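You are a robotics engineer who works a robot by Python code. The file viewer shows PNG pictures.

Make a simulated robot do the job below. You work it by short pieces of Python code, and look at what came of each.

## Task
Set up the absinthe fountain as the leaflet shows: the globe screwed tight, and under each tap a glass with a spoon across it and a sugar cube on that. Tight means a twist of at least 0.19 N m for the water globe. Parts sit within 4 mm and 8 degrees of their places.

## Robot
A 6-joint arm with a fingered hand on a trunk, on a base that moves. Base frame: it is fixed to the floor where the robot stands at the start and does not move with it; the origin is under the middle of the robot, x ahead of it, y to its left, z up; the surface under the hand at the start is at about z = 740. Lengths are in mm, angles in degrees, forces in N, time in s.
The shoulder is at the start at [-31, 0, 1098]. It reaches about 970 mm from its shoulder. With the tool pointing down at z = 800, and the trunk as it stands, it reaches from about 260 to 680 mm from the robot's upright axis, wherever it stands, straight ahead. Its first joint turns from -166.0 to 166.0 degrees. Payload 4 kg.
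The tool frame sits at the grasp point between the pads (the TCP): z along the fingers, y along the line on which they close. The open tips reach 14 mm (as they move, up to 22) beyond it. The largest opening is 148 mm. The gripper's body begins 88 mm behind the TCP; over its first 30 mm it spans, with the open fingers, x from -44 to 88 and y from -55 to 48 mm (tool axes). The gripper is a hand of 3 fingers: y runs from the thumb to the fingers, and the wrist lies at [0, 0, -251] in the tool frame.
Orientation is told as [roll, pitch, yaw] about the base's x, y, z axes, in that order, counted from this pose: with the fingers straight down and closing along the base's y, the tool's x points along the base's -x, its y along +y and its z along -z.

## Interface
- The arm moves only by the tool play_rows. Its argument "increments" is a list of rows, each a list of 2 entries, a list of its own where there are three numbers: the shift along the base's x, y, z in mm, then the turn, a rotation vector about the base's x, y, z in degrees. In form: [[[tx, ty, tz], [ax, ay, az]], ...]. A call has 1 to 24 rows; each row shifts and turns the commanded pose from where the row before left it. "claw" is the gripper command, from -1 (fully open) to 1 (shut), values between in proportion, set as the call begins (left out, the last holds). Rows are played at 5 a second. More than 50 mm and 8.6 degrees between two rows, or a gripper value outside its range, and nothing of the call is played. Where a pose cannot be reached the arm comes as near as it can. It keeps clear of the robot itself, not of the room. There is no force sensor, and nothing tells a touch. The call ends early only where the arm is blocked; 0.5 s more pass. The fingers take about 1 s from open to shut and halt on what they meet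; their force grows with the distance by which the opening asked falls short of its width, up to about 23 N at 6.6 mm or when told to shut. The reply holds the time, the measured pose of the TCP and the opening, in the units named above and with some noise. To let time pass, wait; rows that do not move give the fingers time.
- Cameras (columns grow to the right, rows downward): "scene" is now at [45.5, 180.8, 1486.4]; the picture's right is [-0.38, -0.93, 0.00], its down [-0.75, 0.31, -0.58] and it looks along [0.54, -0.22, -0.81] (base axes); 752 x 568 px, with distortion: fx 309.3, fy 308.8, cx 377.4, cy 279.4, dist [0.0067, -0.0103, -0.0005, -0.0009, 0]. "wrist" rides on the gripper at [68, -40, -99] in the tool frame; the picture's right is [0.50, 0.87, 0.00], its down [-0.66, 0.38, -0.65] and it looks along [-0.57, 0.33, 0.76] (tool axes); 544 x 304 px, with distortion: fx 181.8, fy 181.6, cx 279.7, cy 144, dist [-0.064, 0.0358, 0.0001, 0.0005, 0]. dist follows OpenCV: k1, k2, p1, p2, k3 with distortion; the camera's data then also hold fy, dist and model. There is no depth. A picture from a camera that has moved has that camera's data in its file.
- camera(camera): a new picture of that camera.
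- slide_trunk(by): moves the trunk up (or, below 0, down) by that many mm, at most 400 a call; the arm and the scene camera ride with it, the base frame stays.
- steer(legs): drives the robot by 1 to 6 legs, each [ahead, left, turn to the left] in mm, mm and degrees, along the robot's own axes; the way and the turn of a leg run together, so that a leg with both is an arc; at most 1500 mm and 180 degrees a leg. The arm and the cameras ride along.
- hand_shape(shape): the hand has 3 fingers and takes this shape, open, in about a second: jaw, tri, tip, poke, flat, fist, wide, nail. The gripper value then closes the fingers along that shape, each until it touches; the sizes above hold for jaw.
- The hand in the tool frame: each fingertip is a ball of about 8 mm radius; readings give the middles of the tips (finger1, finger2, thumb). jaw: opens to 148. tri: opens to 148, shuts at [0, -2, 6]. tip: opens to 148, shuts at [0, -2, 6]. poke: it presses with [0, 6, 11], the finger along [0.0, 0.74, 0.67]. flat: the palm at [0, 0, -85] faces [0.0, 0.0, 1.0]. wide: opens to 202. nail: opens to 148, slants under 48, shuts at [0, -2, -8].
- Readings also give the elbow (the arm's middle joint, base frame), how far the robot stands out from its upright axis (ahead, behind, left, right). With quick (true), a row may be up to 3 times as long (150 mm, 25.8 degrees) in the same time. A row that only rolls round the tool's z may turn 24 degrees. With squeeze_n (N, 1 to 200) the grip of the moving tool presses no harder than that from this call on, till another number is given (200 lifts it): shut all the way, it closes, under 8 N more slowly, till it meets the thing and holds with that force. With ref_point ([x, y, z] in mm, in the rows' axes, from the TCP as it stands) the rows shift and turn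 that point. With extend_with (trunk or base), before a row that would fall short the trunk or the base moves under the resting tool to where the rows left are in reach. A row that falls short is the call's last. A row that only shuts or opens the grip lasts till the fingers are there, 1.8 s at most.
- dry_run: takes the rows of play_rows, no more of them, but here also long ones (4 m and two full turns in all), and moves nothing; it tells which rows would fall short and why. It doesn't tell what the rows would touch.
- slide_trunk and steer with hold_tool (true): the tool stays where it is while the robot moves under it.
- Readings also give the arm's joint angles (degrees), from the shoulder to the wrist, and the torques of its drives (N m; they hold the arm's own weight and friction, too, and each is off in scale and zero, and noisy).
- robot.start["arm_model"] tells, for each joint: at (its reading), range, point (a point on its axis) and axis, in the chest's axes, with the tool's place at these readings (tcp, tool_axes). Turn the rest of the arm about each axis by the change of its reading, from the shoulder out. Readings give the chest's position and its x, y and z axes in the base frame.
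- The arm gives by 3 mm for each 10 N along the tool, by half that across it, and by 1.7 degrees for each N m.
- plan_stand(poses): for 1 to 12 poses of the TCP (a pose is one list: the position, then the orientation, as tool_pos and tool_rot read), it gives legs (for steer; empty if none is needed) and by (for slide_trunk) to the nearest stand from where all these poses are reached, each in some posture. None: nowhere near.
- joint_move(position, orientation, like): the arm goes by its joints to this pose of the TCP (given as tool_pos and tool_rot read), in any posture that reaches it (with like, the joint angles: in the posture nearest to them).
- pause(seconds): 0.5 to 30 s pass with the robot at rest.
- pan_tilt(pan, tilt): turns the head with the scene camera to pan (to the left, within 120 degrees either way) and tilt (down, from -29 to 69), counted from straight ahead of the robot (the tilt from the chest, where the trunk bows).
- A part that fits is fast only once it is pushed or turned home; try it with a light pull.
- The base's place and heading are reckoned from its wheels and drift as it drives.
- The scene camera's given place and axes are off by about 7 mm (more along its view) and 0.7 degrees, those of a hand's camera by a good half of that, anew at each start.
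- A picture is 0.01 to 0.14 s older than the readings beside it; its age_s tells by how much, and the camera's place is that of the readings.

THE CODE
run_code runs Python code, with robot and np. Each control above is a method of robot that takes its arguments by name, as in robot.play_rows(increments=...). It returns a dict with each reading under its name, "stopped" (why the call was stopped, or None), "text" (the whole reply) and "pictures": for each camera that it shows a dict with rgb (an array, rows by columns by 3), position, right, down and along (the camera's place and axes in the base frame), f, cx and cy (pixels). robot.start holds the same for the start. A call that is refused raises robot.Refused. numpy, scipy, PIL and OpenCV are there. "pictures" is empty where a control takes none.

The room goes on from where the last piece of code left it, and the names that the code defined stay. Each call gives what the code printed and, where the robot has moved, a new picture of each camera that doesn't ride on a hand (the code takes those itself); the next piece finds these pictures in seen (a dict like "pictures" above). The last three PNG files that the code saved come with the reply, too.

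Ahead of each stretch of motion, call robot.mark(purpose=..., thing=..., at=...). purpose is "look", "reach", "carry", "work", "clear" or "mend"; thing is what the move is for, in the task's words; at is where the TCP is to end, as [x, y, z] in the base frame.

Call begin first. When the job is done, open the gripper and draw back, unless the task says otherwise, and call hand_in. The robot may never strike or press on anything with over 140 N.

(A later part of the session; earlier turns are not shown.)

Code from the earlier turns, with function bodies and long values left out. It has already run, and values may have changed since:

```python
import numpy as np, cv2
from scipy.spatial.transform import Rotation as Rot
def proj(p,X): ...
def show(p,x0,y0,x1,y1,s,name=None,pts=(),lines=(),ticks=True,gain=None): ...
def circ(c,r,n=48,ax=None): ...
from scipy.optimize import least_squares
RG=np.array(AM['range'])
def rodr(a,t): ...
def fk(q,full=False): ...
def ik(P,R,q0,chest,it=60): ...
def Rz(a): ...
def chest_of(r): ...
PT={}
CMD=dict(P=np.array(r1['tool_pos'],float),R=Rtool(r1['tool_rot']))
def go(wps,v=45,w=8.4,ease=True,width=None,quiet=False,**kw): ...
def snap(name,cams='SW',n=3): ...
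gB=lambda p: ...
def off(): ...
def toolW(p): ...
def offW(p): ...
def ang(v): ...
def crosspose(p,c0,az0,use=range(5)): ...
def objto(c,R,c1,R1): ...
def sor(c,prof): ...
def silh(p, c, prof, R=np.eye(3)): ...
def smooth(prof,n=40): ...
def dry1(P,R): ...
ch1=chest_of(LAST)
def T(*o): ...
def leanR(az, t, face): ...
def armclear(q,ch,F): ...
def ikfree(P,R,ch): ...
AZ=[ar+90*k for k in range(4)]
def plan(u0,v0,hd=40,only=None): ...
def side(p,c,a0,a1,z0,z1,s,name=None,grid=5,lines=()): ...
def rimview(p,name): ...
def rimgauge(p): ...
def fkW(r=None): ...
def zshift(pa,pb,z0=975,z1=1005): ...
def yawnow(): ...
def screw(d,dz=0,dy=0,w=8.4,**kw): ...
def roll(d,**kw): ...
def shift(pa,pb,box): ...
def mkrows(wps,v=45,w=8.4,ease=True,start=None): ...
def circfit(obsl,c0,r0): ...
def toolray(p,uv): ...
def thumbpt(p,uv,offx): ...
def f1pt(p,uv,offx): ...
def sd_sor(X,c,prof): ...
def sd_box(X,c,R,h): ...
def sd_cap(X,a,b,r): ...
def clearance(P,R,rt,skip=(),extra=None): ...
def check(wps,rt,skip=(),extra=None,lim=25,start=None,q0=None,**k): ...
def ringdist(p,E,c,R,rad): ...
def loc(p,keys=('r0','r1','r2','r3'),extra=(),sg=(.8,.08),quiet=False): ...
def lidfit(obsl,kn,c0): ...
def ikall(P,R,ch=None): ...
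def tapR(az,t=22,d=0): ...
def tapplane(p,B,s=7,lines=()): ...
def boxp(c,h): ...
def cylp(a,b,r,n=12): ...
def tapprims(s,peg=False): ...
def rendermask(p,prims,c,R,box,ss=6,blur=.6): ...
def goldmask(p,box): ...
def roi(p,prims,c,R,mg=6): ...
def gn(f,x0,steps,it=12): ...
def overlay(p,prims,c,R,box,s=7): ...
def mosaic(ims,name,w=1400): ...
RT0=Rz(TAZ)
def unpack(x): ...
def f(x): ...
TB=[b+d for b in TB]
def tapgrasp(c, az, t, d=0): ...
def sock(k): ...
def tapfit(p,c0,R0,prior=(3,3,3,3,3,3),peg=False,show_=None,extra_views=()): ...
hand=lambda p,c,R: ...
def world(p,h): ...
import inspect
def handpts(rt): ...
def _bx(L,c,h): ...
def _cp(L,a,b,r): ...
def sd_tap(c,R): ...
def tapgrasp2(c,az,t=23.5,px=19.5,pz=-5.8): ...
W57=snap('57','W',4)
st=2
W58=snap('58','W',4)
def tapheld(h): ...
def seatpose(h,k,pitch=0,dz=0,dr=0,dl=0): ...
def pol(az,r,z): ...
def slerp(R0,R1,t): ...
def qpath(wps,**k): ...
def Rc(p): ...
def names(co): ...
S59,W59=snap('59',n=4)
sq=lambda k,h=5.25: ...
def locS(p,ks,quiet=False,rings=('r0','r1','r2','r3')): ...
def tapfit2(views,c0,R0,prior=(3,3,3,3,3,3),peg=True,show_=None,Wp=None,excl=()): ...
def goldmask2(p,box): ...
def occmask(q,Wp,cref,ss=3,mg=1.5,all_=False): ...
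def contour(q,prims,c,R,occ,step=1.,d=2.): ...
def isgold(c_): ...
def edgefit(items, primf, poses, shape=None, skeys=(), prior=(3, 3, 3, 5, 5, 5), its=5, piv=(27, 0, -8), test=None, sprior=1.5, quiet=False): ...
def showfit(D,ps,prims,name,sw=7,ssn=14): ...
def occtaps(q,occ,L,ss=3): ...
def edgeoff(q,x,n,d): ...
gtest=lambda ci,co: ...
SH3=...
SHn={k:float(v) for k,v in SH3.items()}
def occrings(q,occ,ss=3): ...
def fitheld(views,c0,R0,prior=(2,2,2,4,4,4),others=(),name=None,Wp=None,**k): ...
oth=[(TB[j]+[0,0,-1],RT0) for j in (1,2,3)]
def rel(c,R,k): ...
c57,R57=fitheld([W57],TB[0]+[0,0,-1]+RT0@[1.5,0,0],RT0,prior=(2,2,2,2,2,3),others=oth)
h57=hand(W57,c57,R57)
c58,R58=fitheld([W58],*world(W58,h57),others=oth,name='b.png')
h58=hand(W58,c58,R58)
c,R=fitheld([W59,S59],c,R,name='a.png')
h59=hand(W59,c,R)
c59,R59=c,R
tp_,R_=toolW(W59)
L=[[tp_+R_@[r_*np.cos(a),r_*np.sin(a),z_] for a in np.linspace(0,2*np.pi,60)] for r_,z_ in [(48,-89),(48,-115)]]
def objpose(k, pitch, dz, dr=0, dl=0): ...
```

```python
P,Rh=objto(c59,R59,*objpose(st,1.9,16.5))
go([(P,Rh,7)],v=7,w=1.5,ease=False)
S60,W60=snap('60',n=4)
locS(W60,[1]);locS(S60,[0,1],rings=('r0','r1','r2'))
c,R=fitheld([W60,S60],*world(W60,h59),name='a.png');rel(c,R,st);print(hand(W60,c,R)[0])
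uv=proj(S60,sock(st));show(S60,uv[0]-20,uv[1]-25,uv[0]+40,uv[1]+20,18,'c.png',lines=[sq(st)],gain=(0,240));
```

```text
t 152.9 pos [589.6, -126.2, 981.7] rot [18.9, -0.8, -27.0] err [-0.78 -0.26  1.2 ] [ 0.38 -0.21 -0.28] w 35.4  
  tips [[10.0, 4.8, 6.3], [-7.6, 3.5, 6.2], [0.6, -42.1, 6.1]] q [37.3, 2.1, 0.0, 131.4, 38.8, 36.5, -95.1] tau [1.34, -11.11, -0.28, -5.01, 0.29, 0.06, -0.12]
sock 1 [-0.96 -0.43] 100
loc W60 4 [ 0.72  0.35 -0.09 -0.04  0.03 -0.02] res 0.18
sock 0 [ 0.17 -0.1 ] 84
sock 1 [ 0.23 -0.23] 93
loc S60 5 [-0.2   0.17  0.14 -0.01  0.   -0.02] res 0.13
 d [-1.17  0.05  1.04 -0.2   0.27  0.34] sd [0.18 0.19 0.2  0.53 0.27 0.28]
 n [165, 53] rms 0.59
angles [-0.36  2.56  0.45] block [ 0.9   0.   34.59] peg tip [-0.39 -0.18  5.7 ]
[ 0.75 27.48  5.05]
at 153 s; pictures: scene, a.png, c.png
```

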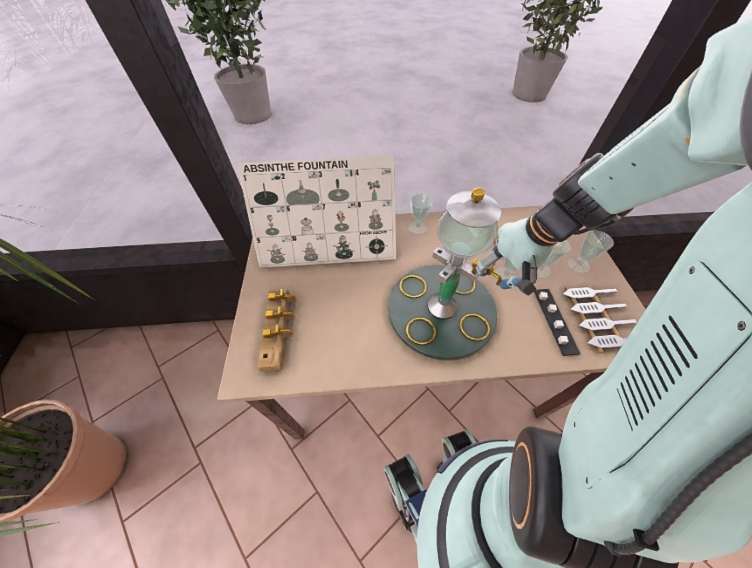

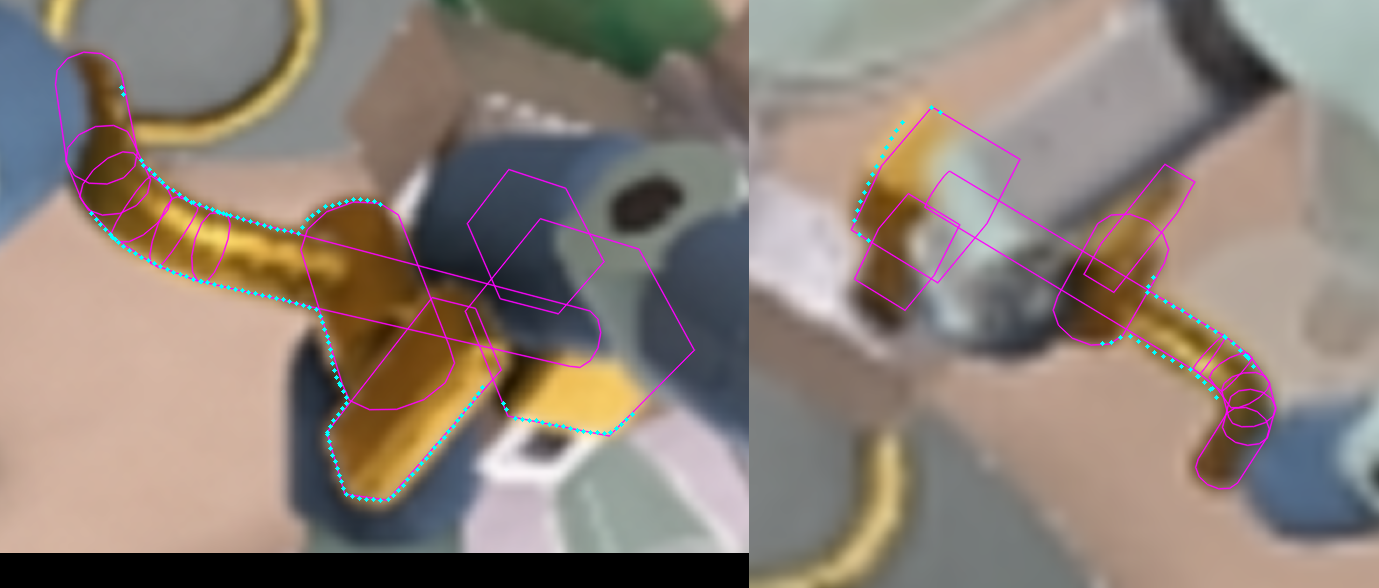

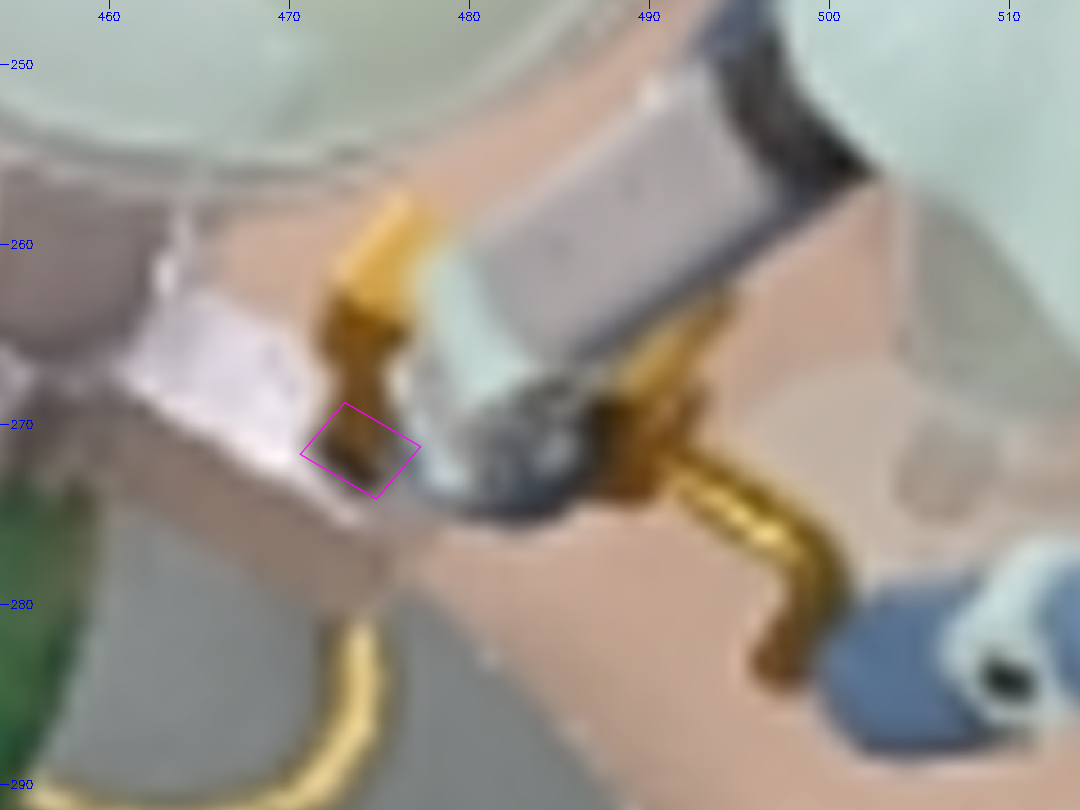

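```python
h60=hand(W60,c,R)
Rk=Rz(AZ[st])
go([(CMD['P']+Rk@[0.2,0.1,-11],None,3.7)],v=3.7,ease=False)
S61,W61=snap('61',n=3)
locS(W61,[1]);locS(S61,[0,1],rings=('r0','r1','r2'))
c,R=fitheld([W61,S61],*world(W61,h60),name='a.png');rel(c,R,st);print(hand(W61,c,R)[0])
print(shift(W60,W61,(300,143,322,152)),shift(W60,W61,(276,140,300,163)))
uv=proj(S61,sock(st));show(S61,uv[0]-20,uv[1]-25,uv[0]+40,uv[1]+20,18,'c.png',lines=[sq(st)],gain=(0,240));
```

```text
t 154.0 pos [590.0, -126.9, 969.4] rot [18.7, -0.5, -26.8] err [-0.38 -0.76 -0.1 ] [ 0.34  0.15 -0.09] w 23.2  
  tips [[6.1, -0.5, 3.6], [-5.0, -2.6, 4.3], [0.1, -28.1, 5.0]] q [37.1, 3.8, 0.0, 131.5, 39.9, 35.2, -96.4] tau [1.07, -10.83, -0.07, -5.49, 0.23, 0.04, -0.01]
sock 1 [-0.75 -0.51] 103
loc W61 4 [ 0.44  0.49 -0.23 -0.01  0.01 -0.02] res 0.25
sock 0 [-0.1   0.33] 89
sock 1 [0.86 0.18] 91
loc S61 5 [-0.19 -0.24 -0.15  0.   -0.   -0.  ] res 0.78
 d [-2.37 -0.36  0.03 -0.48 -0.78 -1.17] sd [0.32 1.74 0.98 3.93 2.75 3.42]
 n [3, 7] rms 0.38
angles [-1.1   1.42 -0.7 ] block [-1.16  0.66 22.28] peg tip [-1.87  0.11 -6.63]
[ 0.54 29.76  6.07]
[-8.49  0.5 ] [6.82 1.31]
at 155 s; pictures: scene, a.png, c.png
```

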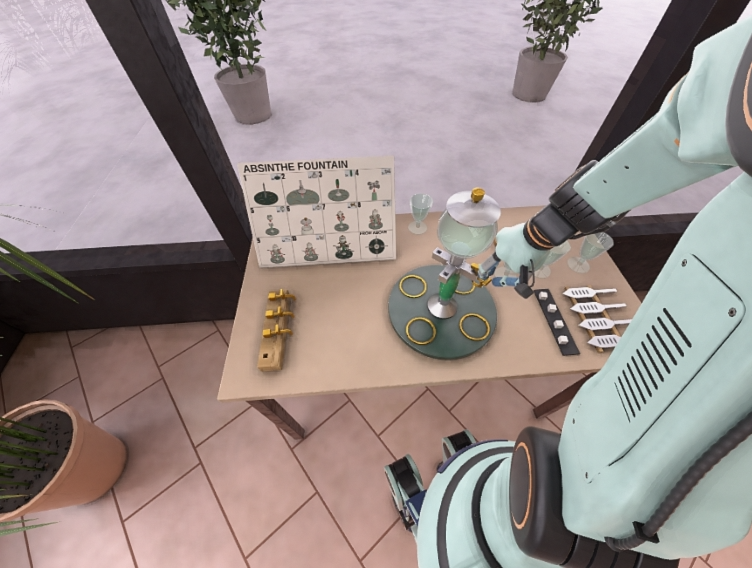

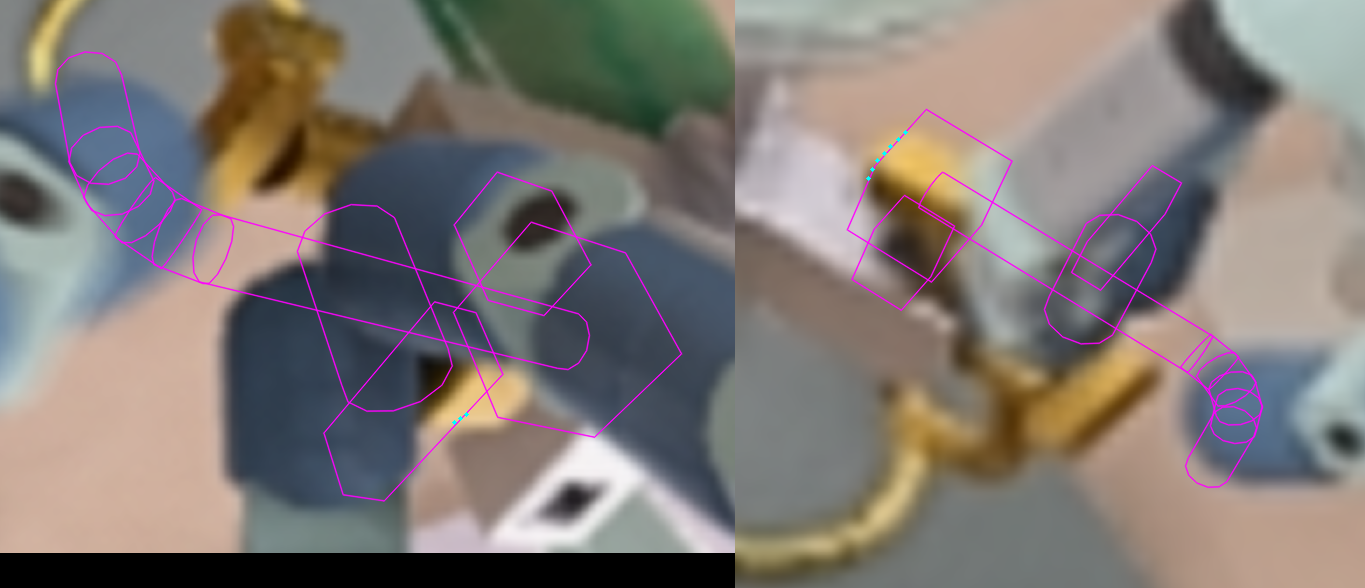

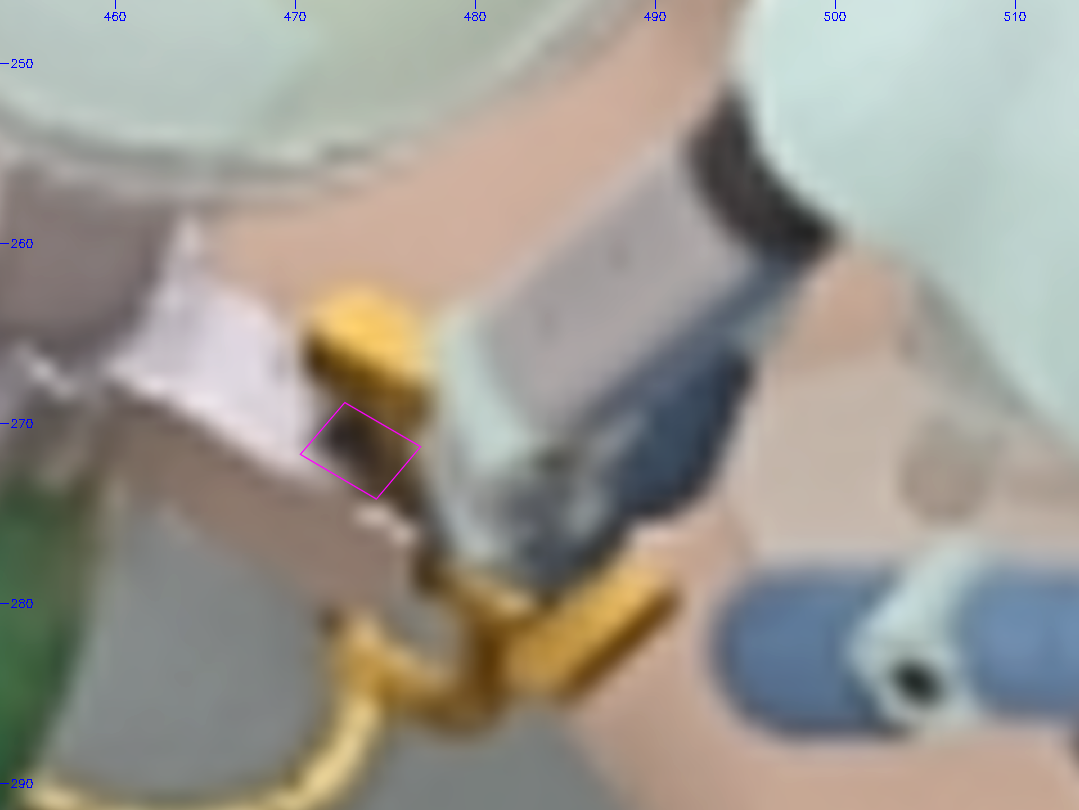

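```python
S62,W62=snap('62',n=4)
print(W62['tips'])
r=robot.camera(camera='wrist');print(r['text'][:600])
show(W62,210,40,380,200,7,'a.png')
uv=proj(S62,sock(st));show(S62,uv[0]-25,uv[1]-25,uv[0]+40,uv[1]+30,17,'c.png',lines=[sq(st)],gain=(0,240));
```

```text
[[  6.1  -0.5   3.6]
 [ -5.   -2.6   4.3]
 [  0.1 -28.1   5. ]]
taken
at 155 s; pictures: a.png, c.png
```

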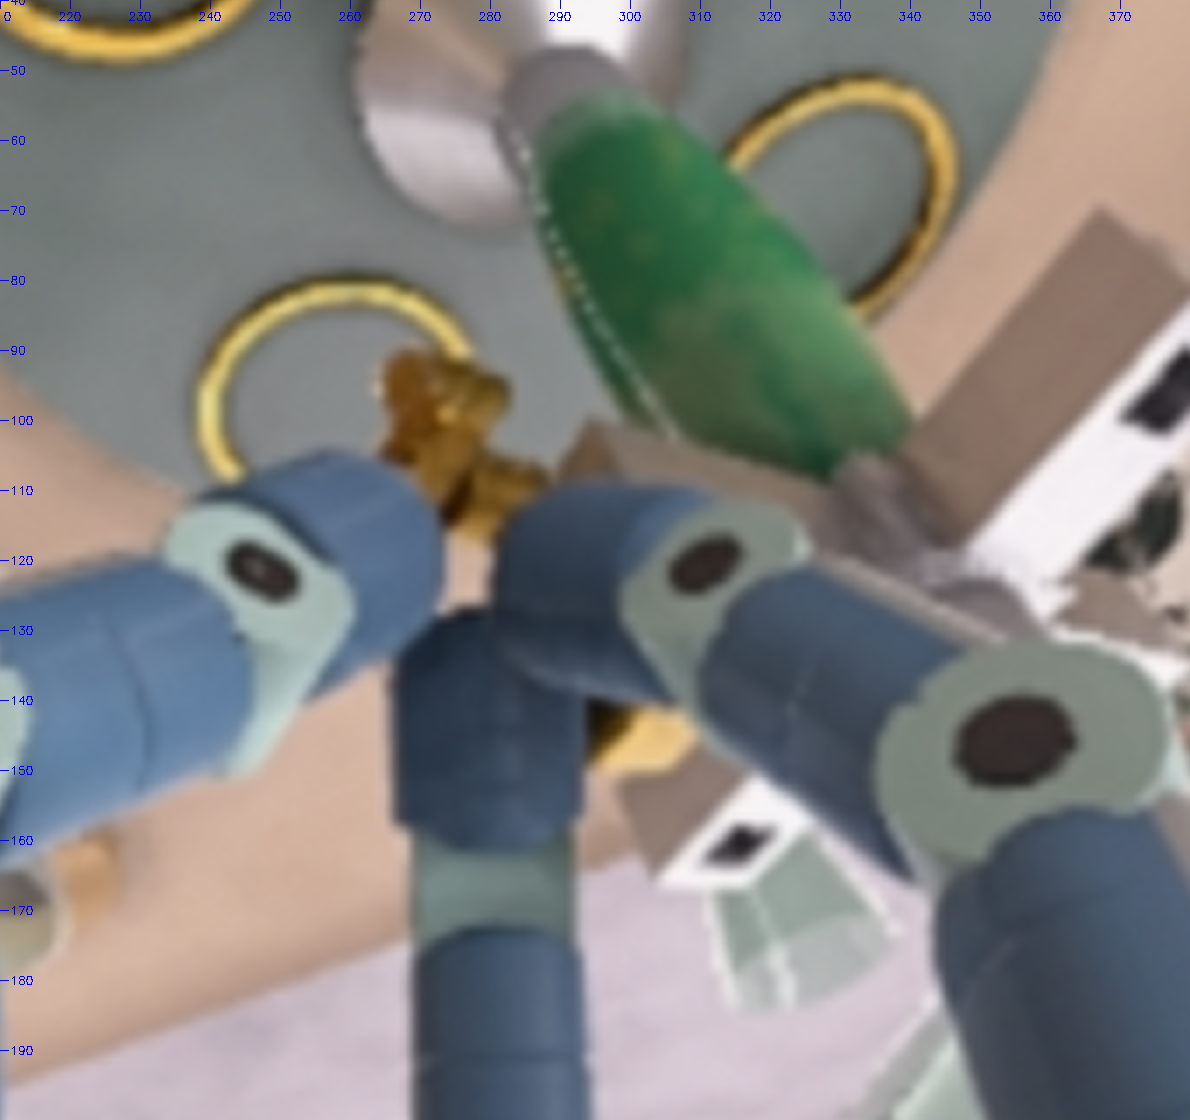

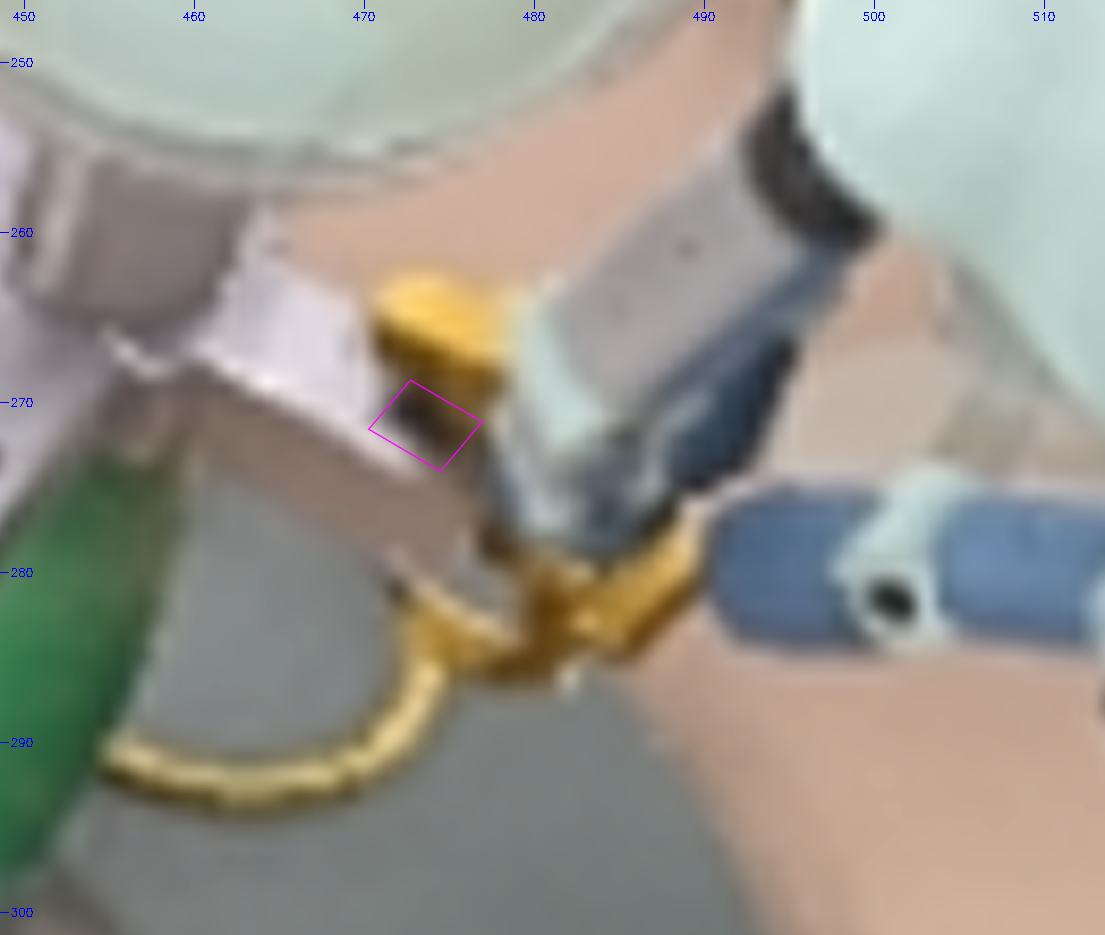

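```python
r=robot.dry_run(increments=[[[0,0,0],[0,0,0]]]);print(r['text'])
locS(W62,[1]);locS(S62,[0,1],rings=('r0','r1','r2'))
Rk=Rz(AZ[st])
# hand-picked features: (picture, pixel, point on the tap)
ft=[(S62,(473.6,284),[55.6,0,-26]),(S62,(485.8,281.2),[28.4,0,12.4]),(S62,(483.5,284.8),[30.8,-9.7,12.4]),(S62,(489.2,276.6),[26,9.7,12.4]),(S62,(470.8,264.6),[-4.5,-4.5,-29]),(S62,(473.5,262.2),[-4.5,4.5,-29]),
    (W62,(267.5,90.5),[30.8,-9.7,12.4]),(W62,(280,96),[55.6,0,-24]),(W62,(285,110),[28.4,0,-13])]
def f(x):
    R=Rk@Rot.from_rotvec(np.radians(x[3:])).as_matrix();c=sock(st)+Rk@x[:3]
    return np.concatenate([(proj(p,c+R@np.array(X,float))-uv)*(2 if p is S62 else .7) for p,uv,X in ft])
so=least_squares(f,[25,0,5,0,80,0],loss='soft_l1');print(so.x,so.fun.round(1))
R62=Rk@Rot.from_rotvec(np.radians(so.x[3:])).as_matrix();c62=sock(st)+Rk@so.x[:3]
pr=tapprims(SHn,True)
mosaic([overlay(W62,pr,c62,R62,(245,75,335,165),8),overlay(S62,pr,c62,R62,(460,252,505,297),15)],'a.png',1420)
```

```text
every row is in reach
fingertips at the last pose, as now bent (base frame): [[586.0, -122.0, 964.0], [595.0, -128.0, 964.0], [584.0, -139.0, 959.0]]
sock 1 [-0.91 -0.7 ] 101
loc W62 4 [ 0.47  0.71 -0.45  0.    0.   -0.02] res 0.29
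sock 0 [-0.36  0.52] 82
sock 1 [0.97 0.36] 89
loc S62 5 [-0.12 -0.4  -0.28  0.    0.    0.  ] res 0.97
[14.73  8.87  8.36  5.87 74.89 -7.72] [-3.5 -1.4  1.7  2.1  0.6  1.1  0.6  5.  -0.9 -0.8 -1.1 -0.1  2.   3.5 -1.  -0.8 -0.6  1.3]
at 155 s; pictures: scene, a.png
```

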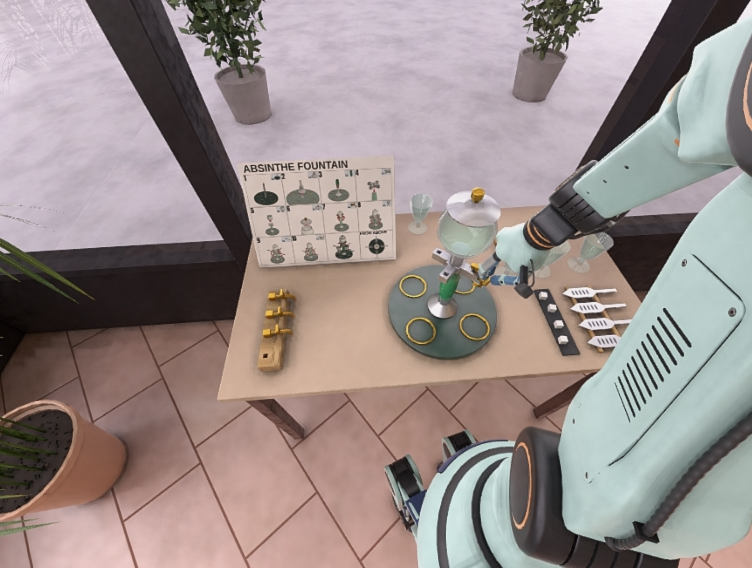

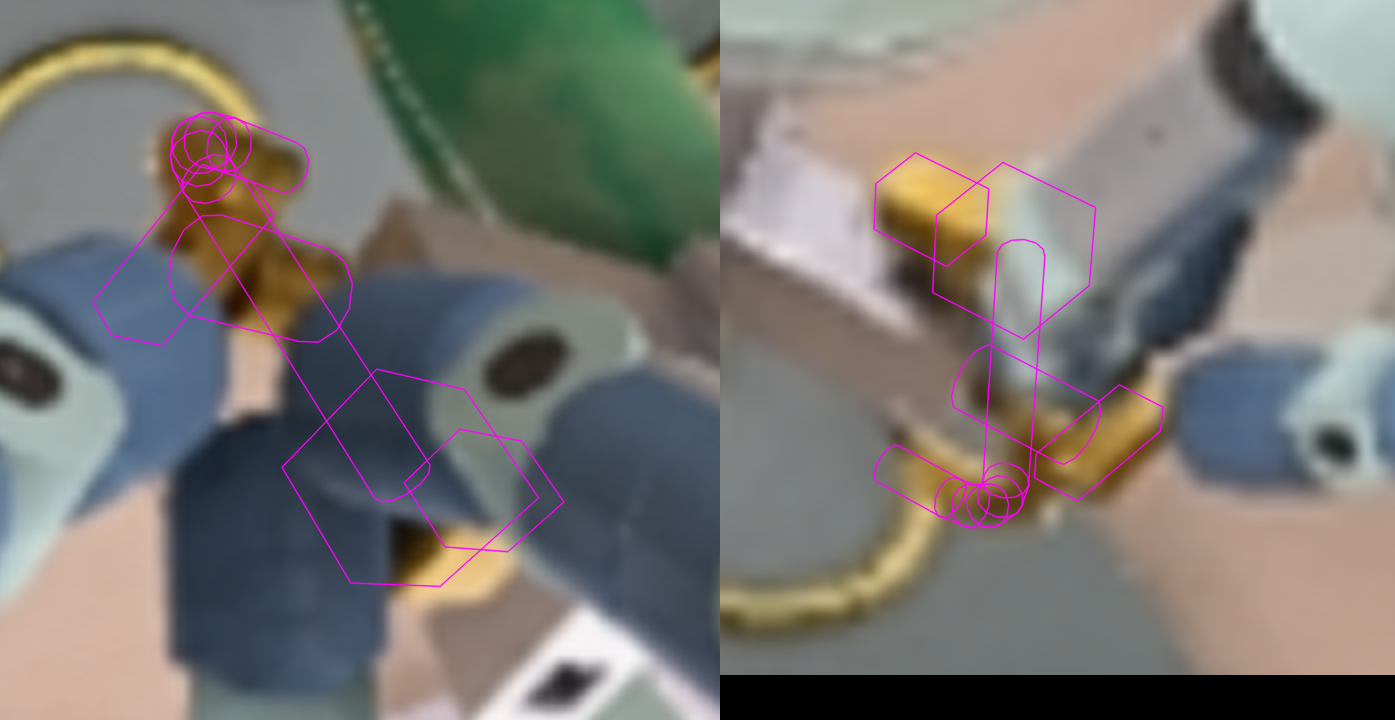

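```python
def gfeat(p,box):
    x0,y0,x1,y1=box;a=p['rgb'][y0:y1,x0:x1].astype(float);f=np.maximum((a[...,0]-1.3*a[...,2]-22)/60,((a[...,0]-a[...,2])/(a[...,0]+15)-.35)/.3);return np.clip(f,0,1),a
bW=(250,80,330,160);bS=(462,254,500,294)
mW,aW=gfeat(W62,bW);mS,aS=gfeat(S62,bS)
def ringm(p,box,t):
    m=np.zeros(p['rgb'].shape[:2],np.uint8)
    for k in range(4): cv2.polylines(m,[np.round(proj(p,circ(PT['r%d'%k],35.6))*16).astype(np.int32)],True,1,t,8,4)
    return m[box[1]:box[3],box[0]:box[2]]
fW=((aW[...,2]>aW[...,0]+8)&(aW[...,2]-aW[...,0]>12)|((aW[...,1]>aW[...,0]+3)&(np.arange(bW[1],bW[3])[:,None]>110))).astype(np.uint8)
fW=cv2.morphologyEx(fW,cv2.MORPH_CLOSE,np.ones((9,9),np.uint8));fW=cv2.dilate(fW,np.ones((3,3),np.uint8))
wW=(1-fW)*(1-ringm(W62,bW,5))
fS=np.zeros(S62['rgb'].shape[:2],np.uint8);cv2.fillPoly(fS,[np.array([(478,264),(494,252),(500,260),(495,271),(488,276),(485,279),(480,279),(477,274)])],1);cv2.circle(fS,(495,279),5,1,-1)
wS=(1-fS[bS[1]:bS[3],bS[0]:bS[2]])*(1-ringm(S62,bS,3))
armS=np.zeros(S62['rgb'].shape[:2],np.uint8);cv2.fillPoly(armS,[np.array([(460,267),(472,271),(477,275),(477,279),(474,282),(460,274)])],1);wS=wS*(1-armS[bS[1]:bS[3],bS[0]:bS[2]])
def pz_(x): return sock(st)+Rk@x[:3],Rk@Rot.from_euler('yxz',[x[4],x[3],x[5]],degrees=True).as_matrix()
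def f(x):
    c,R=pz_(x);return np.r_[((rendermask(W62,pr,c,R,bW,4,.9)-mW)*wW).ravel(),((rendermask(S62,pr,c,R,bS,4,.7)-mS)*wS).ravel()*2.2]
res=[]
for pit in (40,55,70,85):
    for x0,z0 in ((8,14),(14,10)):
        x,r_,sd=gn(f,np.array([x0,3.,z0,0,pit,0]),np.array([.6,.6,.6,1.5,1.5,1.5]),18);res.append((r_@r_,x));print(round(r_@r_,1),x)
x62=min(res,key=lambda a:a[0])[1];c62,R62=pz_(x62)
mosaic([overlay(W62,pr,c62,R62,(245,75,335,165),8),overlay(S62,pr,c62,R62,(460,252,505,297),15),cv2.resize(np.dstack([mW*255,mW*wW*255,wW*120]).astype(np.uint8),None,fx=5,fy=5),cv2.resize(np.dstack([mS*255,mS*wS*255,wS*120]).astype(np.uint8),None,fx=10,fy=10)],'a.png',1420)
```

```text
141.1 [ 15.6    7.04   9.44   3.99  75.76 -14.41]
637.7 [ 9.09  5.63  3.67  0.9  34.42 -0.59]
140.6 [ 16.34   5.36  12.64   4.21  74.21 -10.79]
138.0 [ 15.96   7.19  10.49   3.27  74.84 -12.55]
136.7 [ 16.1    6.87  11.19   3.28  74.6  -11.14]
137.0 [ 16.04   7.43  10.31   2.83  75.25 -11.18]
216.2 [ 20.52   1.33   9.46  15.35  95.25 -12.64]
137.1 [ 15.91   7.69  10.04   2.96  74.93 -12.05]
at 155 s; pictures: a.png
```

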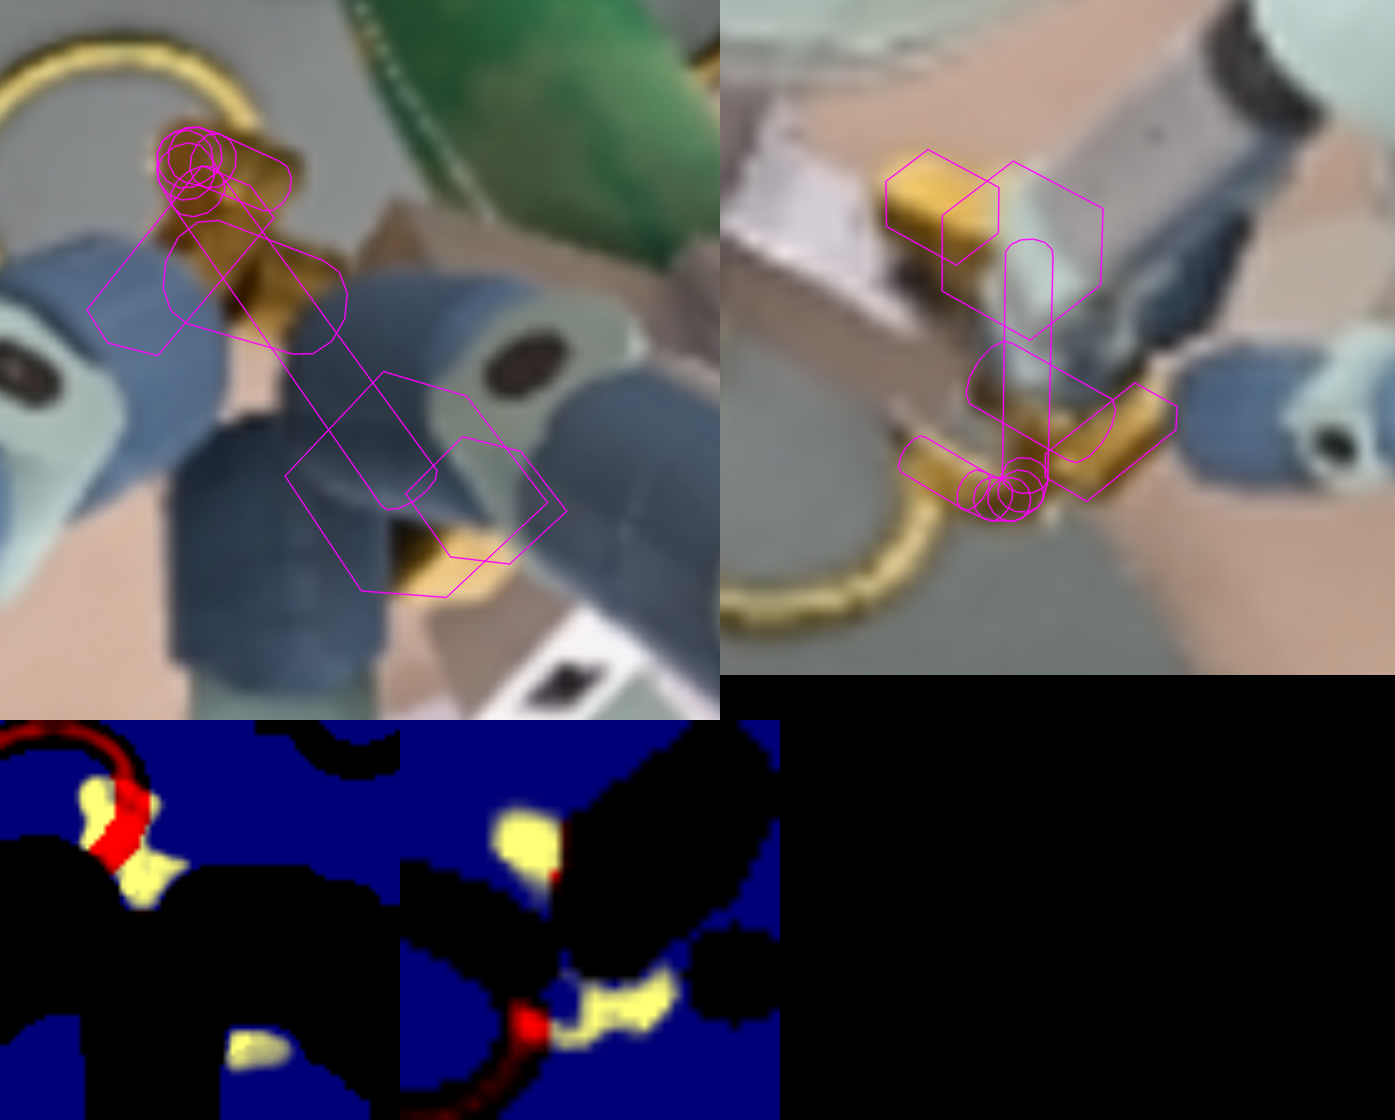

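```python
for nm,bx in dict(knob=(470,185,487,205),lid=(444,190,470,226),arm0=(432,245,450,262),arm1=(436,264,452,284),ring1=(404,315,437,347),ring0=(397,273,428,298),foot=(426,294,458,320),green=(440,282,456,296)).items():
    print(nm,shift(S59,S60,bx).round(2),shift(S60,S62,bx).round(2))
mosaic([show(S60,425,235,505,300,8.5,None),show(S62,425,235,505,300,8.5,None),show(W60,290,60,400,150,6.2,None),show(W62,290,70,400,160,6.2,None)],'a.png',1420)
print(RG)
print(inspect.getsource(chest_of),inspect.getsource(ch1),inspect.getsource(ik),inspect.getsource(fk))
```

```text
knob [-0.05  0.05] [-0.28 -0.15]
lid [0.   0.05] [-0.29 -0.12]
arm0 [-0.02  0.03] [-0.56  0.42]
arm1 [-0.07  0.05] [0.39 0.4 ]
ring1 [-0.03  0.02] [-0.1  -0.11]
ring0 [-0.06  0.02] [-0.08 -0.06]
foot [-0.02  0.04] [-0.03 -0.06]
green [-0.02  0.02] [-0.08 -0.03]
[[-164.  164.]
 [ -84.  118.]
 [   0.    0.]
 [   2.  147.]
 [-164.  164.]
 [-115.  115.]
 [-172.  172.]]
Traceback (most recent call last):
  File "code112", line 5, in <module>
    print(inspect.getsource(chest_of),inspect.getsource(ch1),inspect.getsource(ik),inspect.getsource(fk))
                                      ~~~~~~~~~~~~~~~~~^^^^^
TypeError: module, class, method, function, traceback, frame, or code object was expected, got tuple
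at 155 s; pictures: a.png
```

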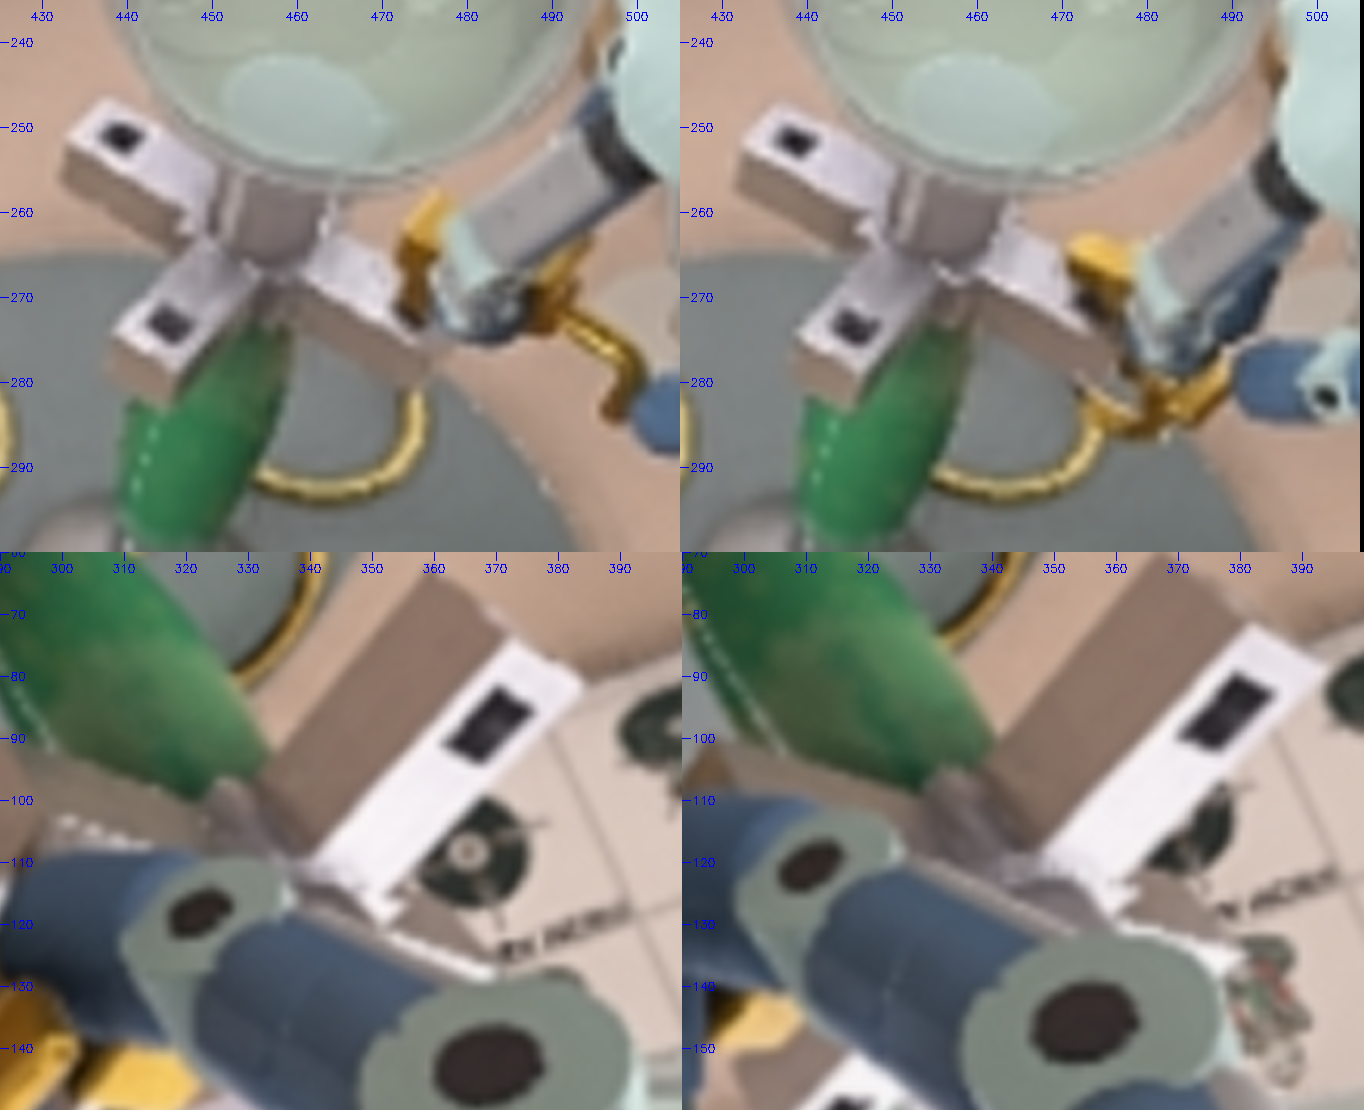

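```python
robot.mark(purpose='mend',thing='tap 1 (it swung out of the grip and hangs on the cross arm)',at=[float(x) for x in np.round(CMD['P']+Rk@[3,0,.5])])
go([(CMD['P']+Rk@[3,0,.3],None,1.5)],v=1.5,ease=False)
S63,W63=snap('63',n=4)
for nm,bx in dict(knob=(470,185,487,205),arm0=(432,245,450,262),arm1=(436,264,452,284),peg=(468,260,477,270),spout=(474,281,484,289)).items():
    print(nm,shift(S62,S63,bx).round(2))
mosaic([show(S62,455,245,510,295,12.5,None),show(S63,455,245,510,295,12.5,None),show(W62,240,75,340,170,7,None),show(W63,240,75,340,170,7,None)],'a.png',1420)
```

```text
t 156.0 pos [588.6, -128.8, 970.7] rot [18.7, -0.5, -26.9] err [-0.48  0.04  0.9 ] [ 0.34  0.15 -0.19] w 0.3  
  tips [[5.2, 2.1, 7.2], [-4.5, 1.0, 6.0], [-0.4, -8.5, 7.2]] q [37.6, 3.6, 0.0, 131.8, 39.9, 35.4, -96.9] tau [0.03, -10.05, -0.2, -5.9, 0.43, 0.13, -0.09]
knob [0.18 0.08]
arm0 [0.11 0.06]
arm1 [0.08 0.  ]
peg [-0.07  0.02]
spout [0.14 0.56]
at 156 s; pictures: scene, a.png
```

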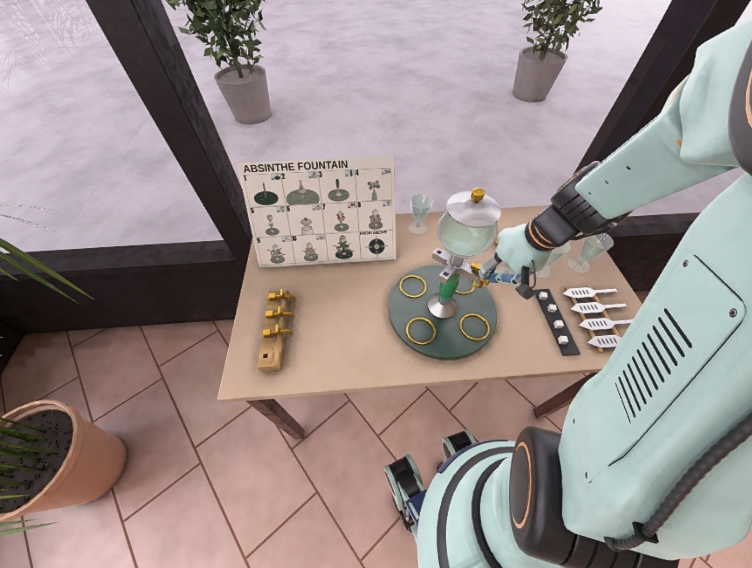

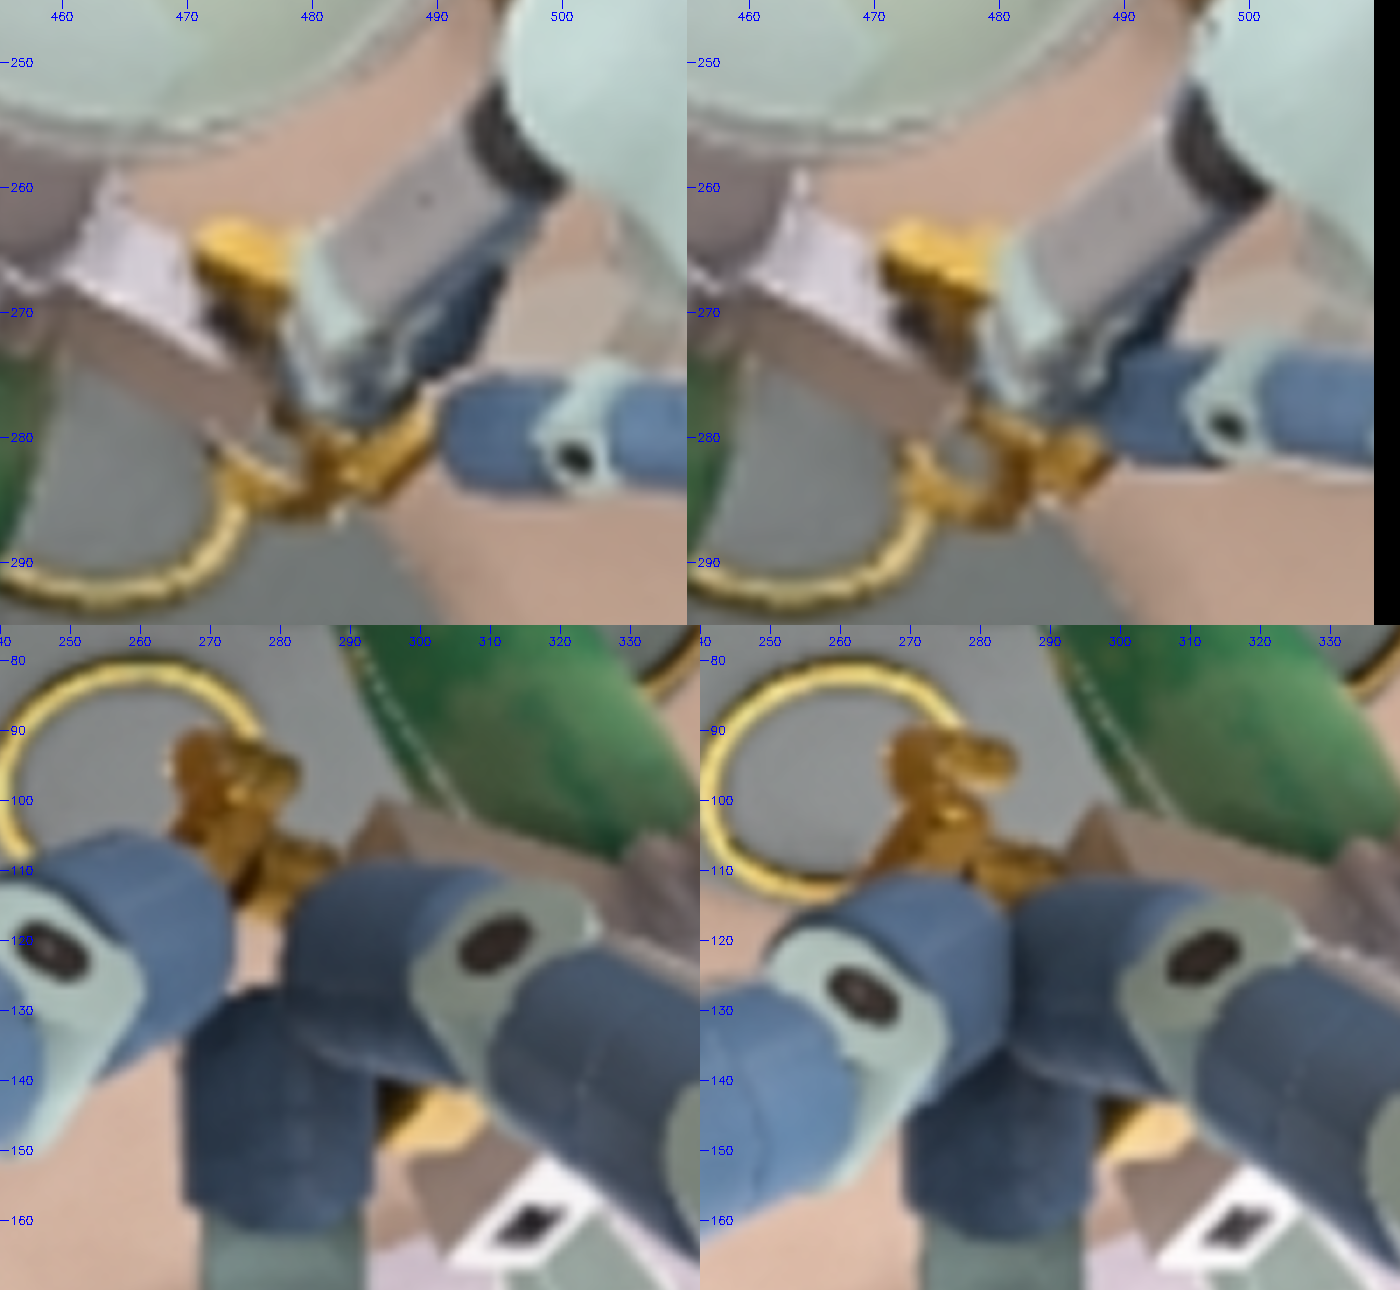

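```python
go([(CMD['P']+Rk@[4,0,.3],None,1.4)],v=1.4,ease=False)
S64,W64=snap('64',n=4)
for nm,bx in dict(knob=(470,185,487,205),arm0=(432,245,450,262),arm1=(436,264,452,284),peg=(468,260,477,270),spout=(474,281,484,289)).items():
    print(nm,shift(S63,S64,bx).round(2))
mosaic([show(S63,455,245,510,295,12.5,None),show(S64,455,245,510,295,12.5,None),show(W63,240,75,340,170,7,None),show(W64,240,75,340,170,7,None)],'a.png',1420)
```

```text
t 157.1 pos [587.6, -132.7, 969.8] rot [18.7, -0.5, -26.8] err [ 0.32 -0.26 -0.3 ] [ 0.34  0.15 -0.09] w 0.3  
  tips [[5.2, 2.1, 7.2], [-4.4, 0.4, 7.5], [0.2, -9.2, 6.1]] q [38.3, 3.5, 0.0, 132.1, 40.2, 35.6, -97.8] tau [1.11, -10.6, 0.14, -5.23, 0.18, 0.15, 0.03]
knob [0.12 0.03]
arm0 [ 0.03 -0.04]
arm1 [-0.01  0.02]
peg [0.9  0.51]
spout [-1.27 -0.13]
at 157 s; pictures: scene, a.png
```

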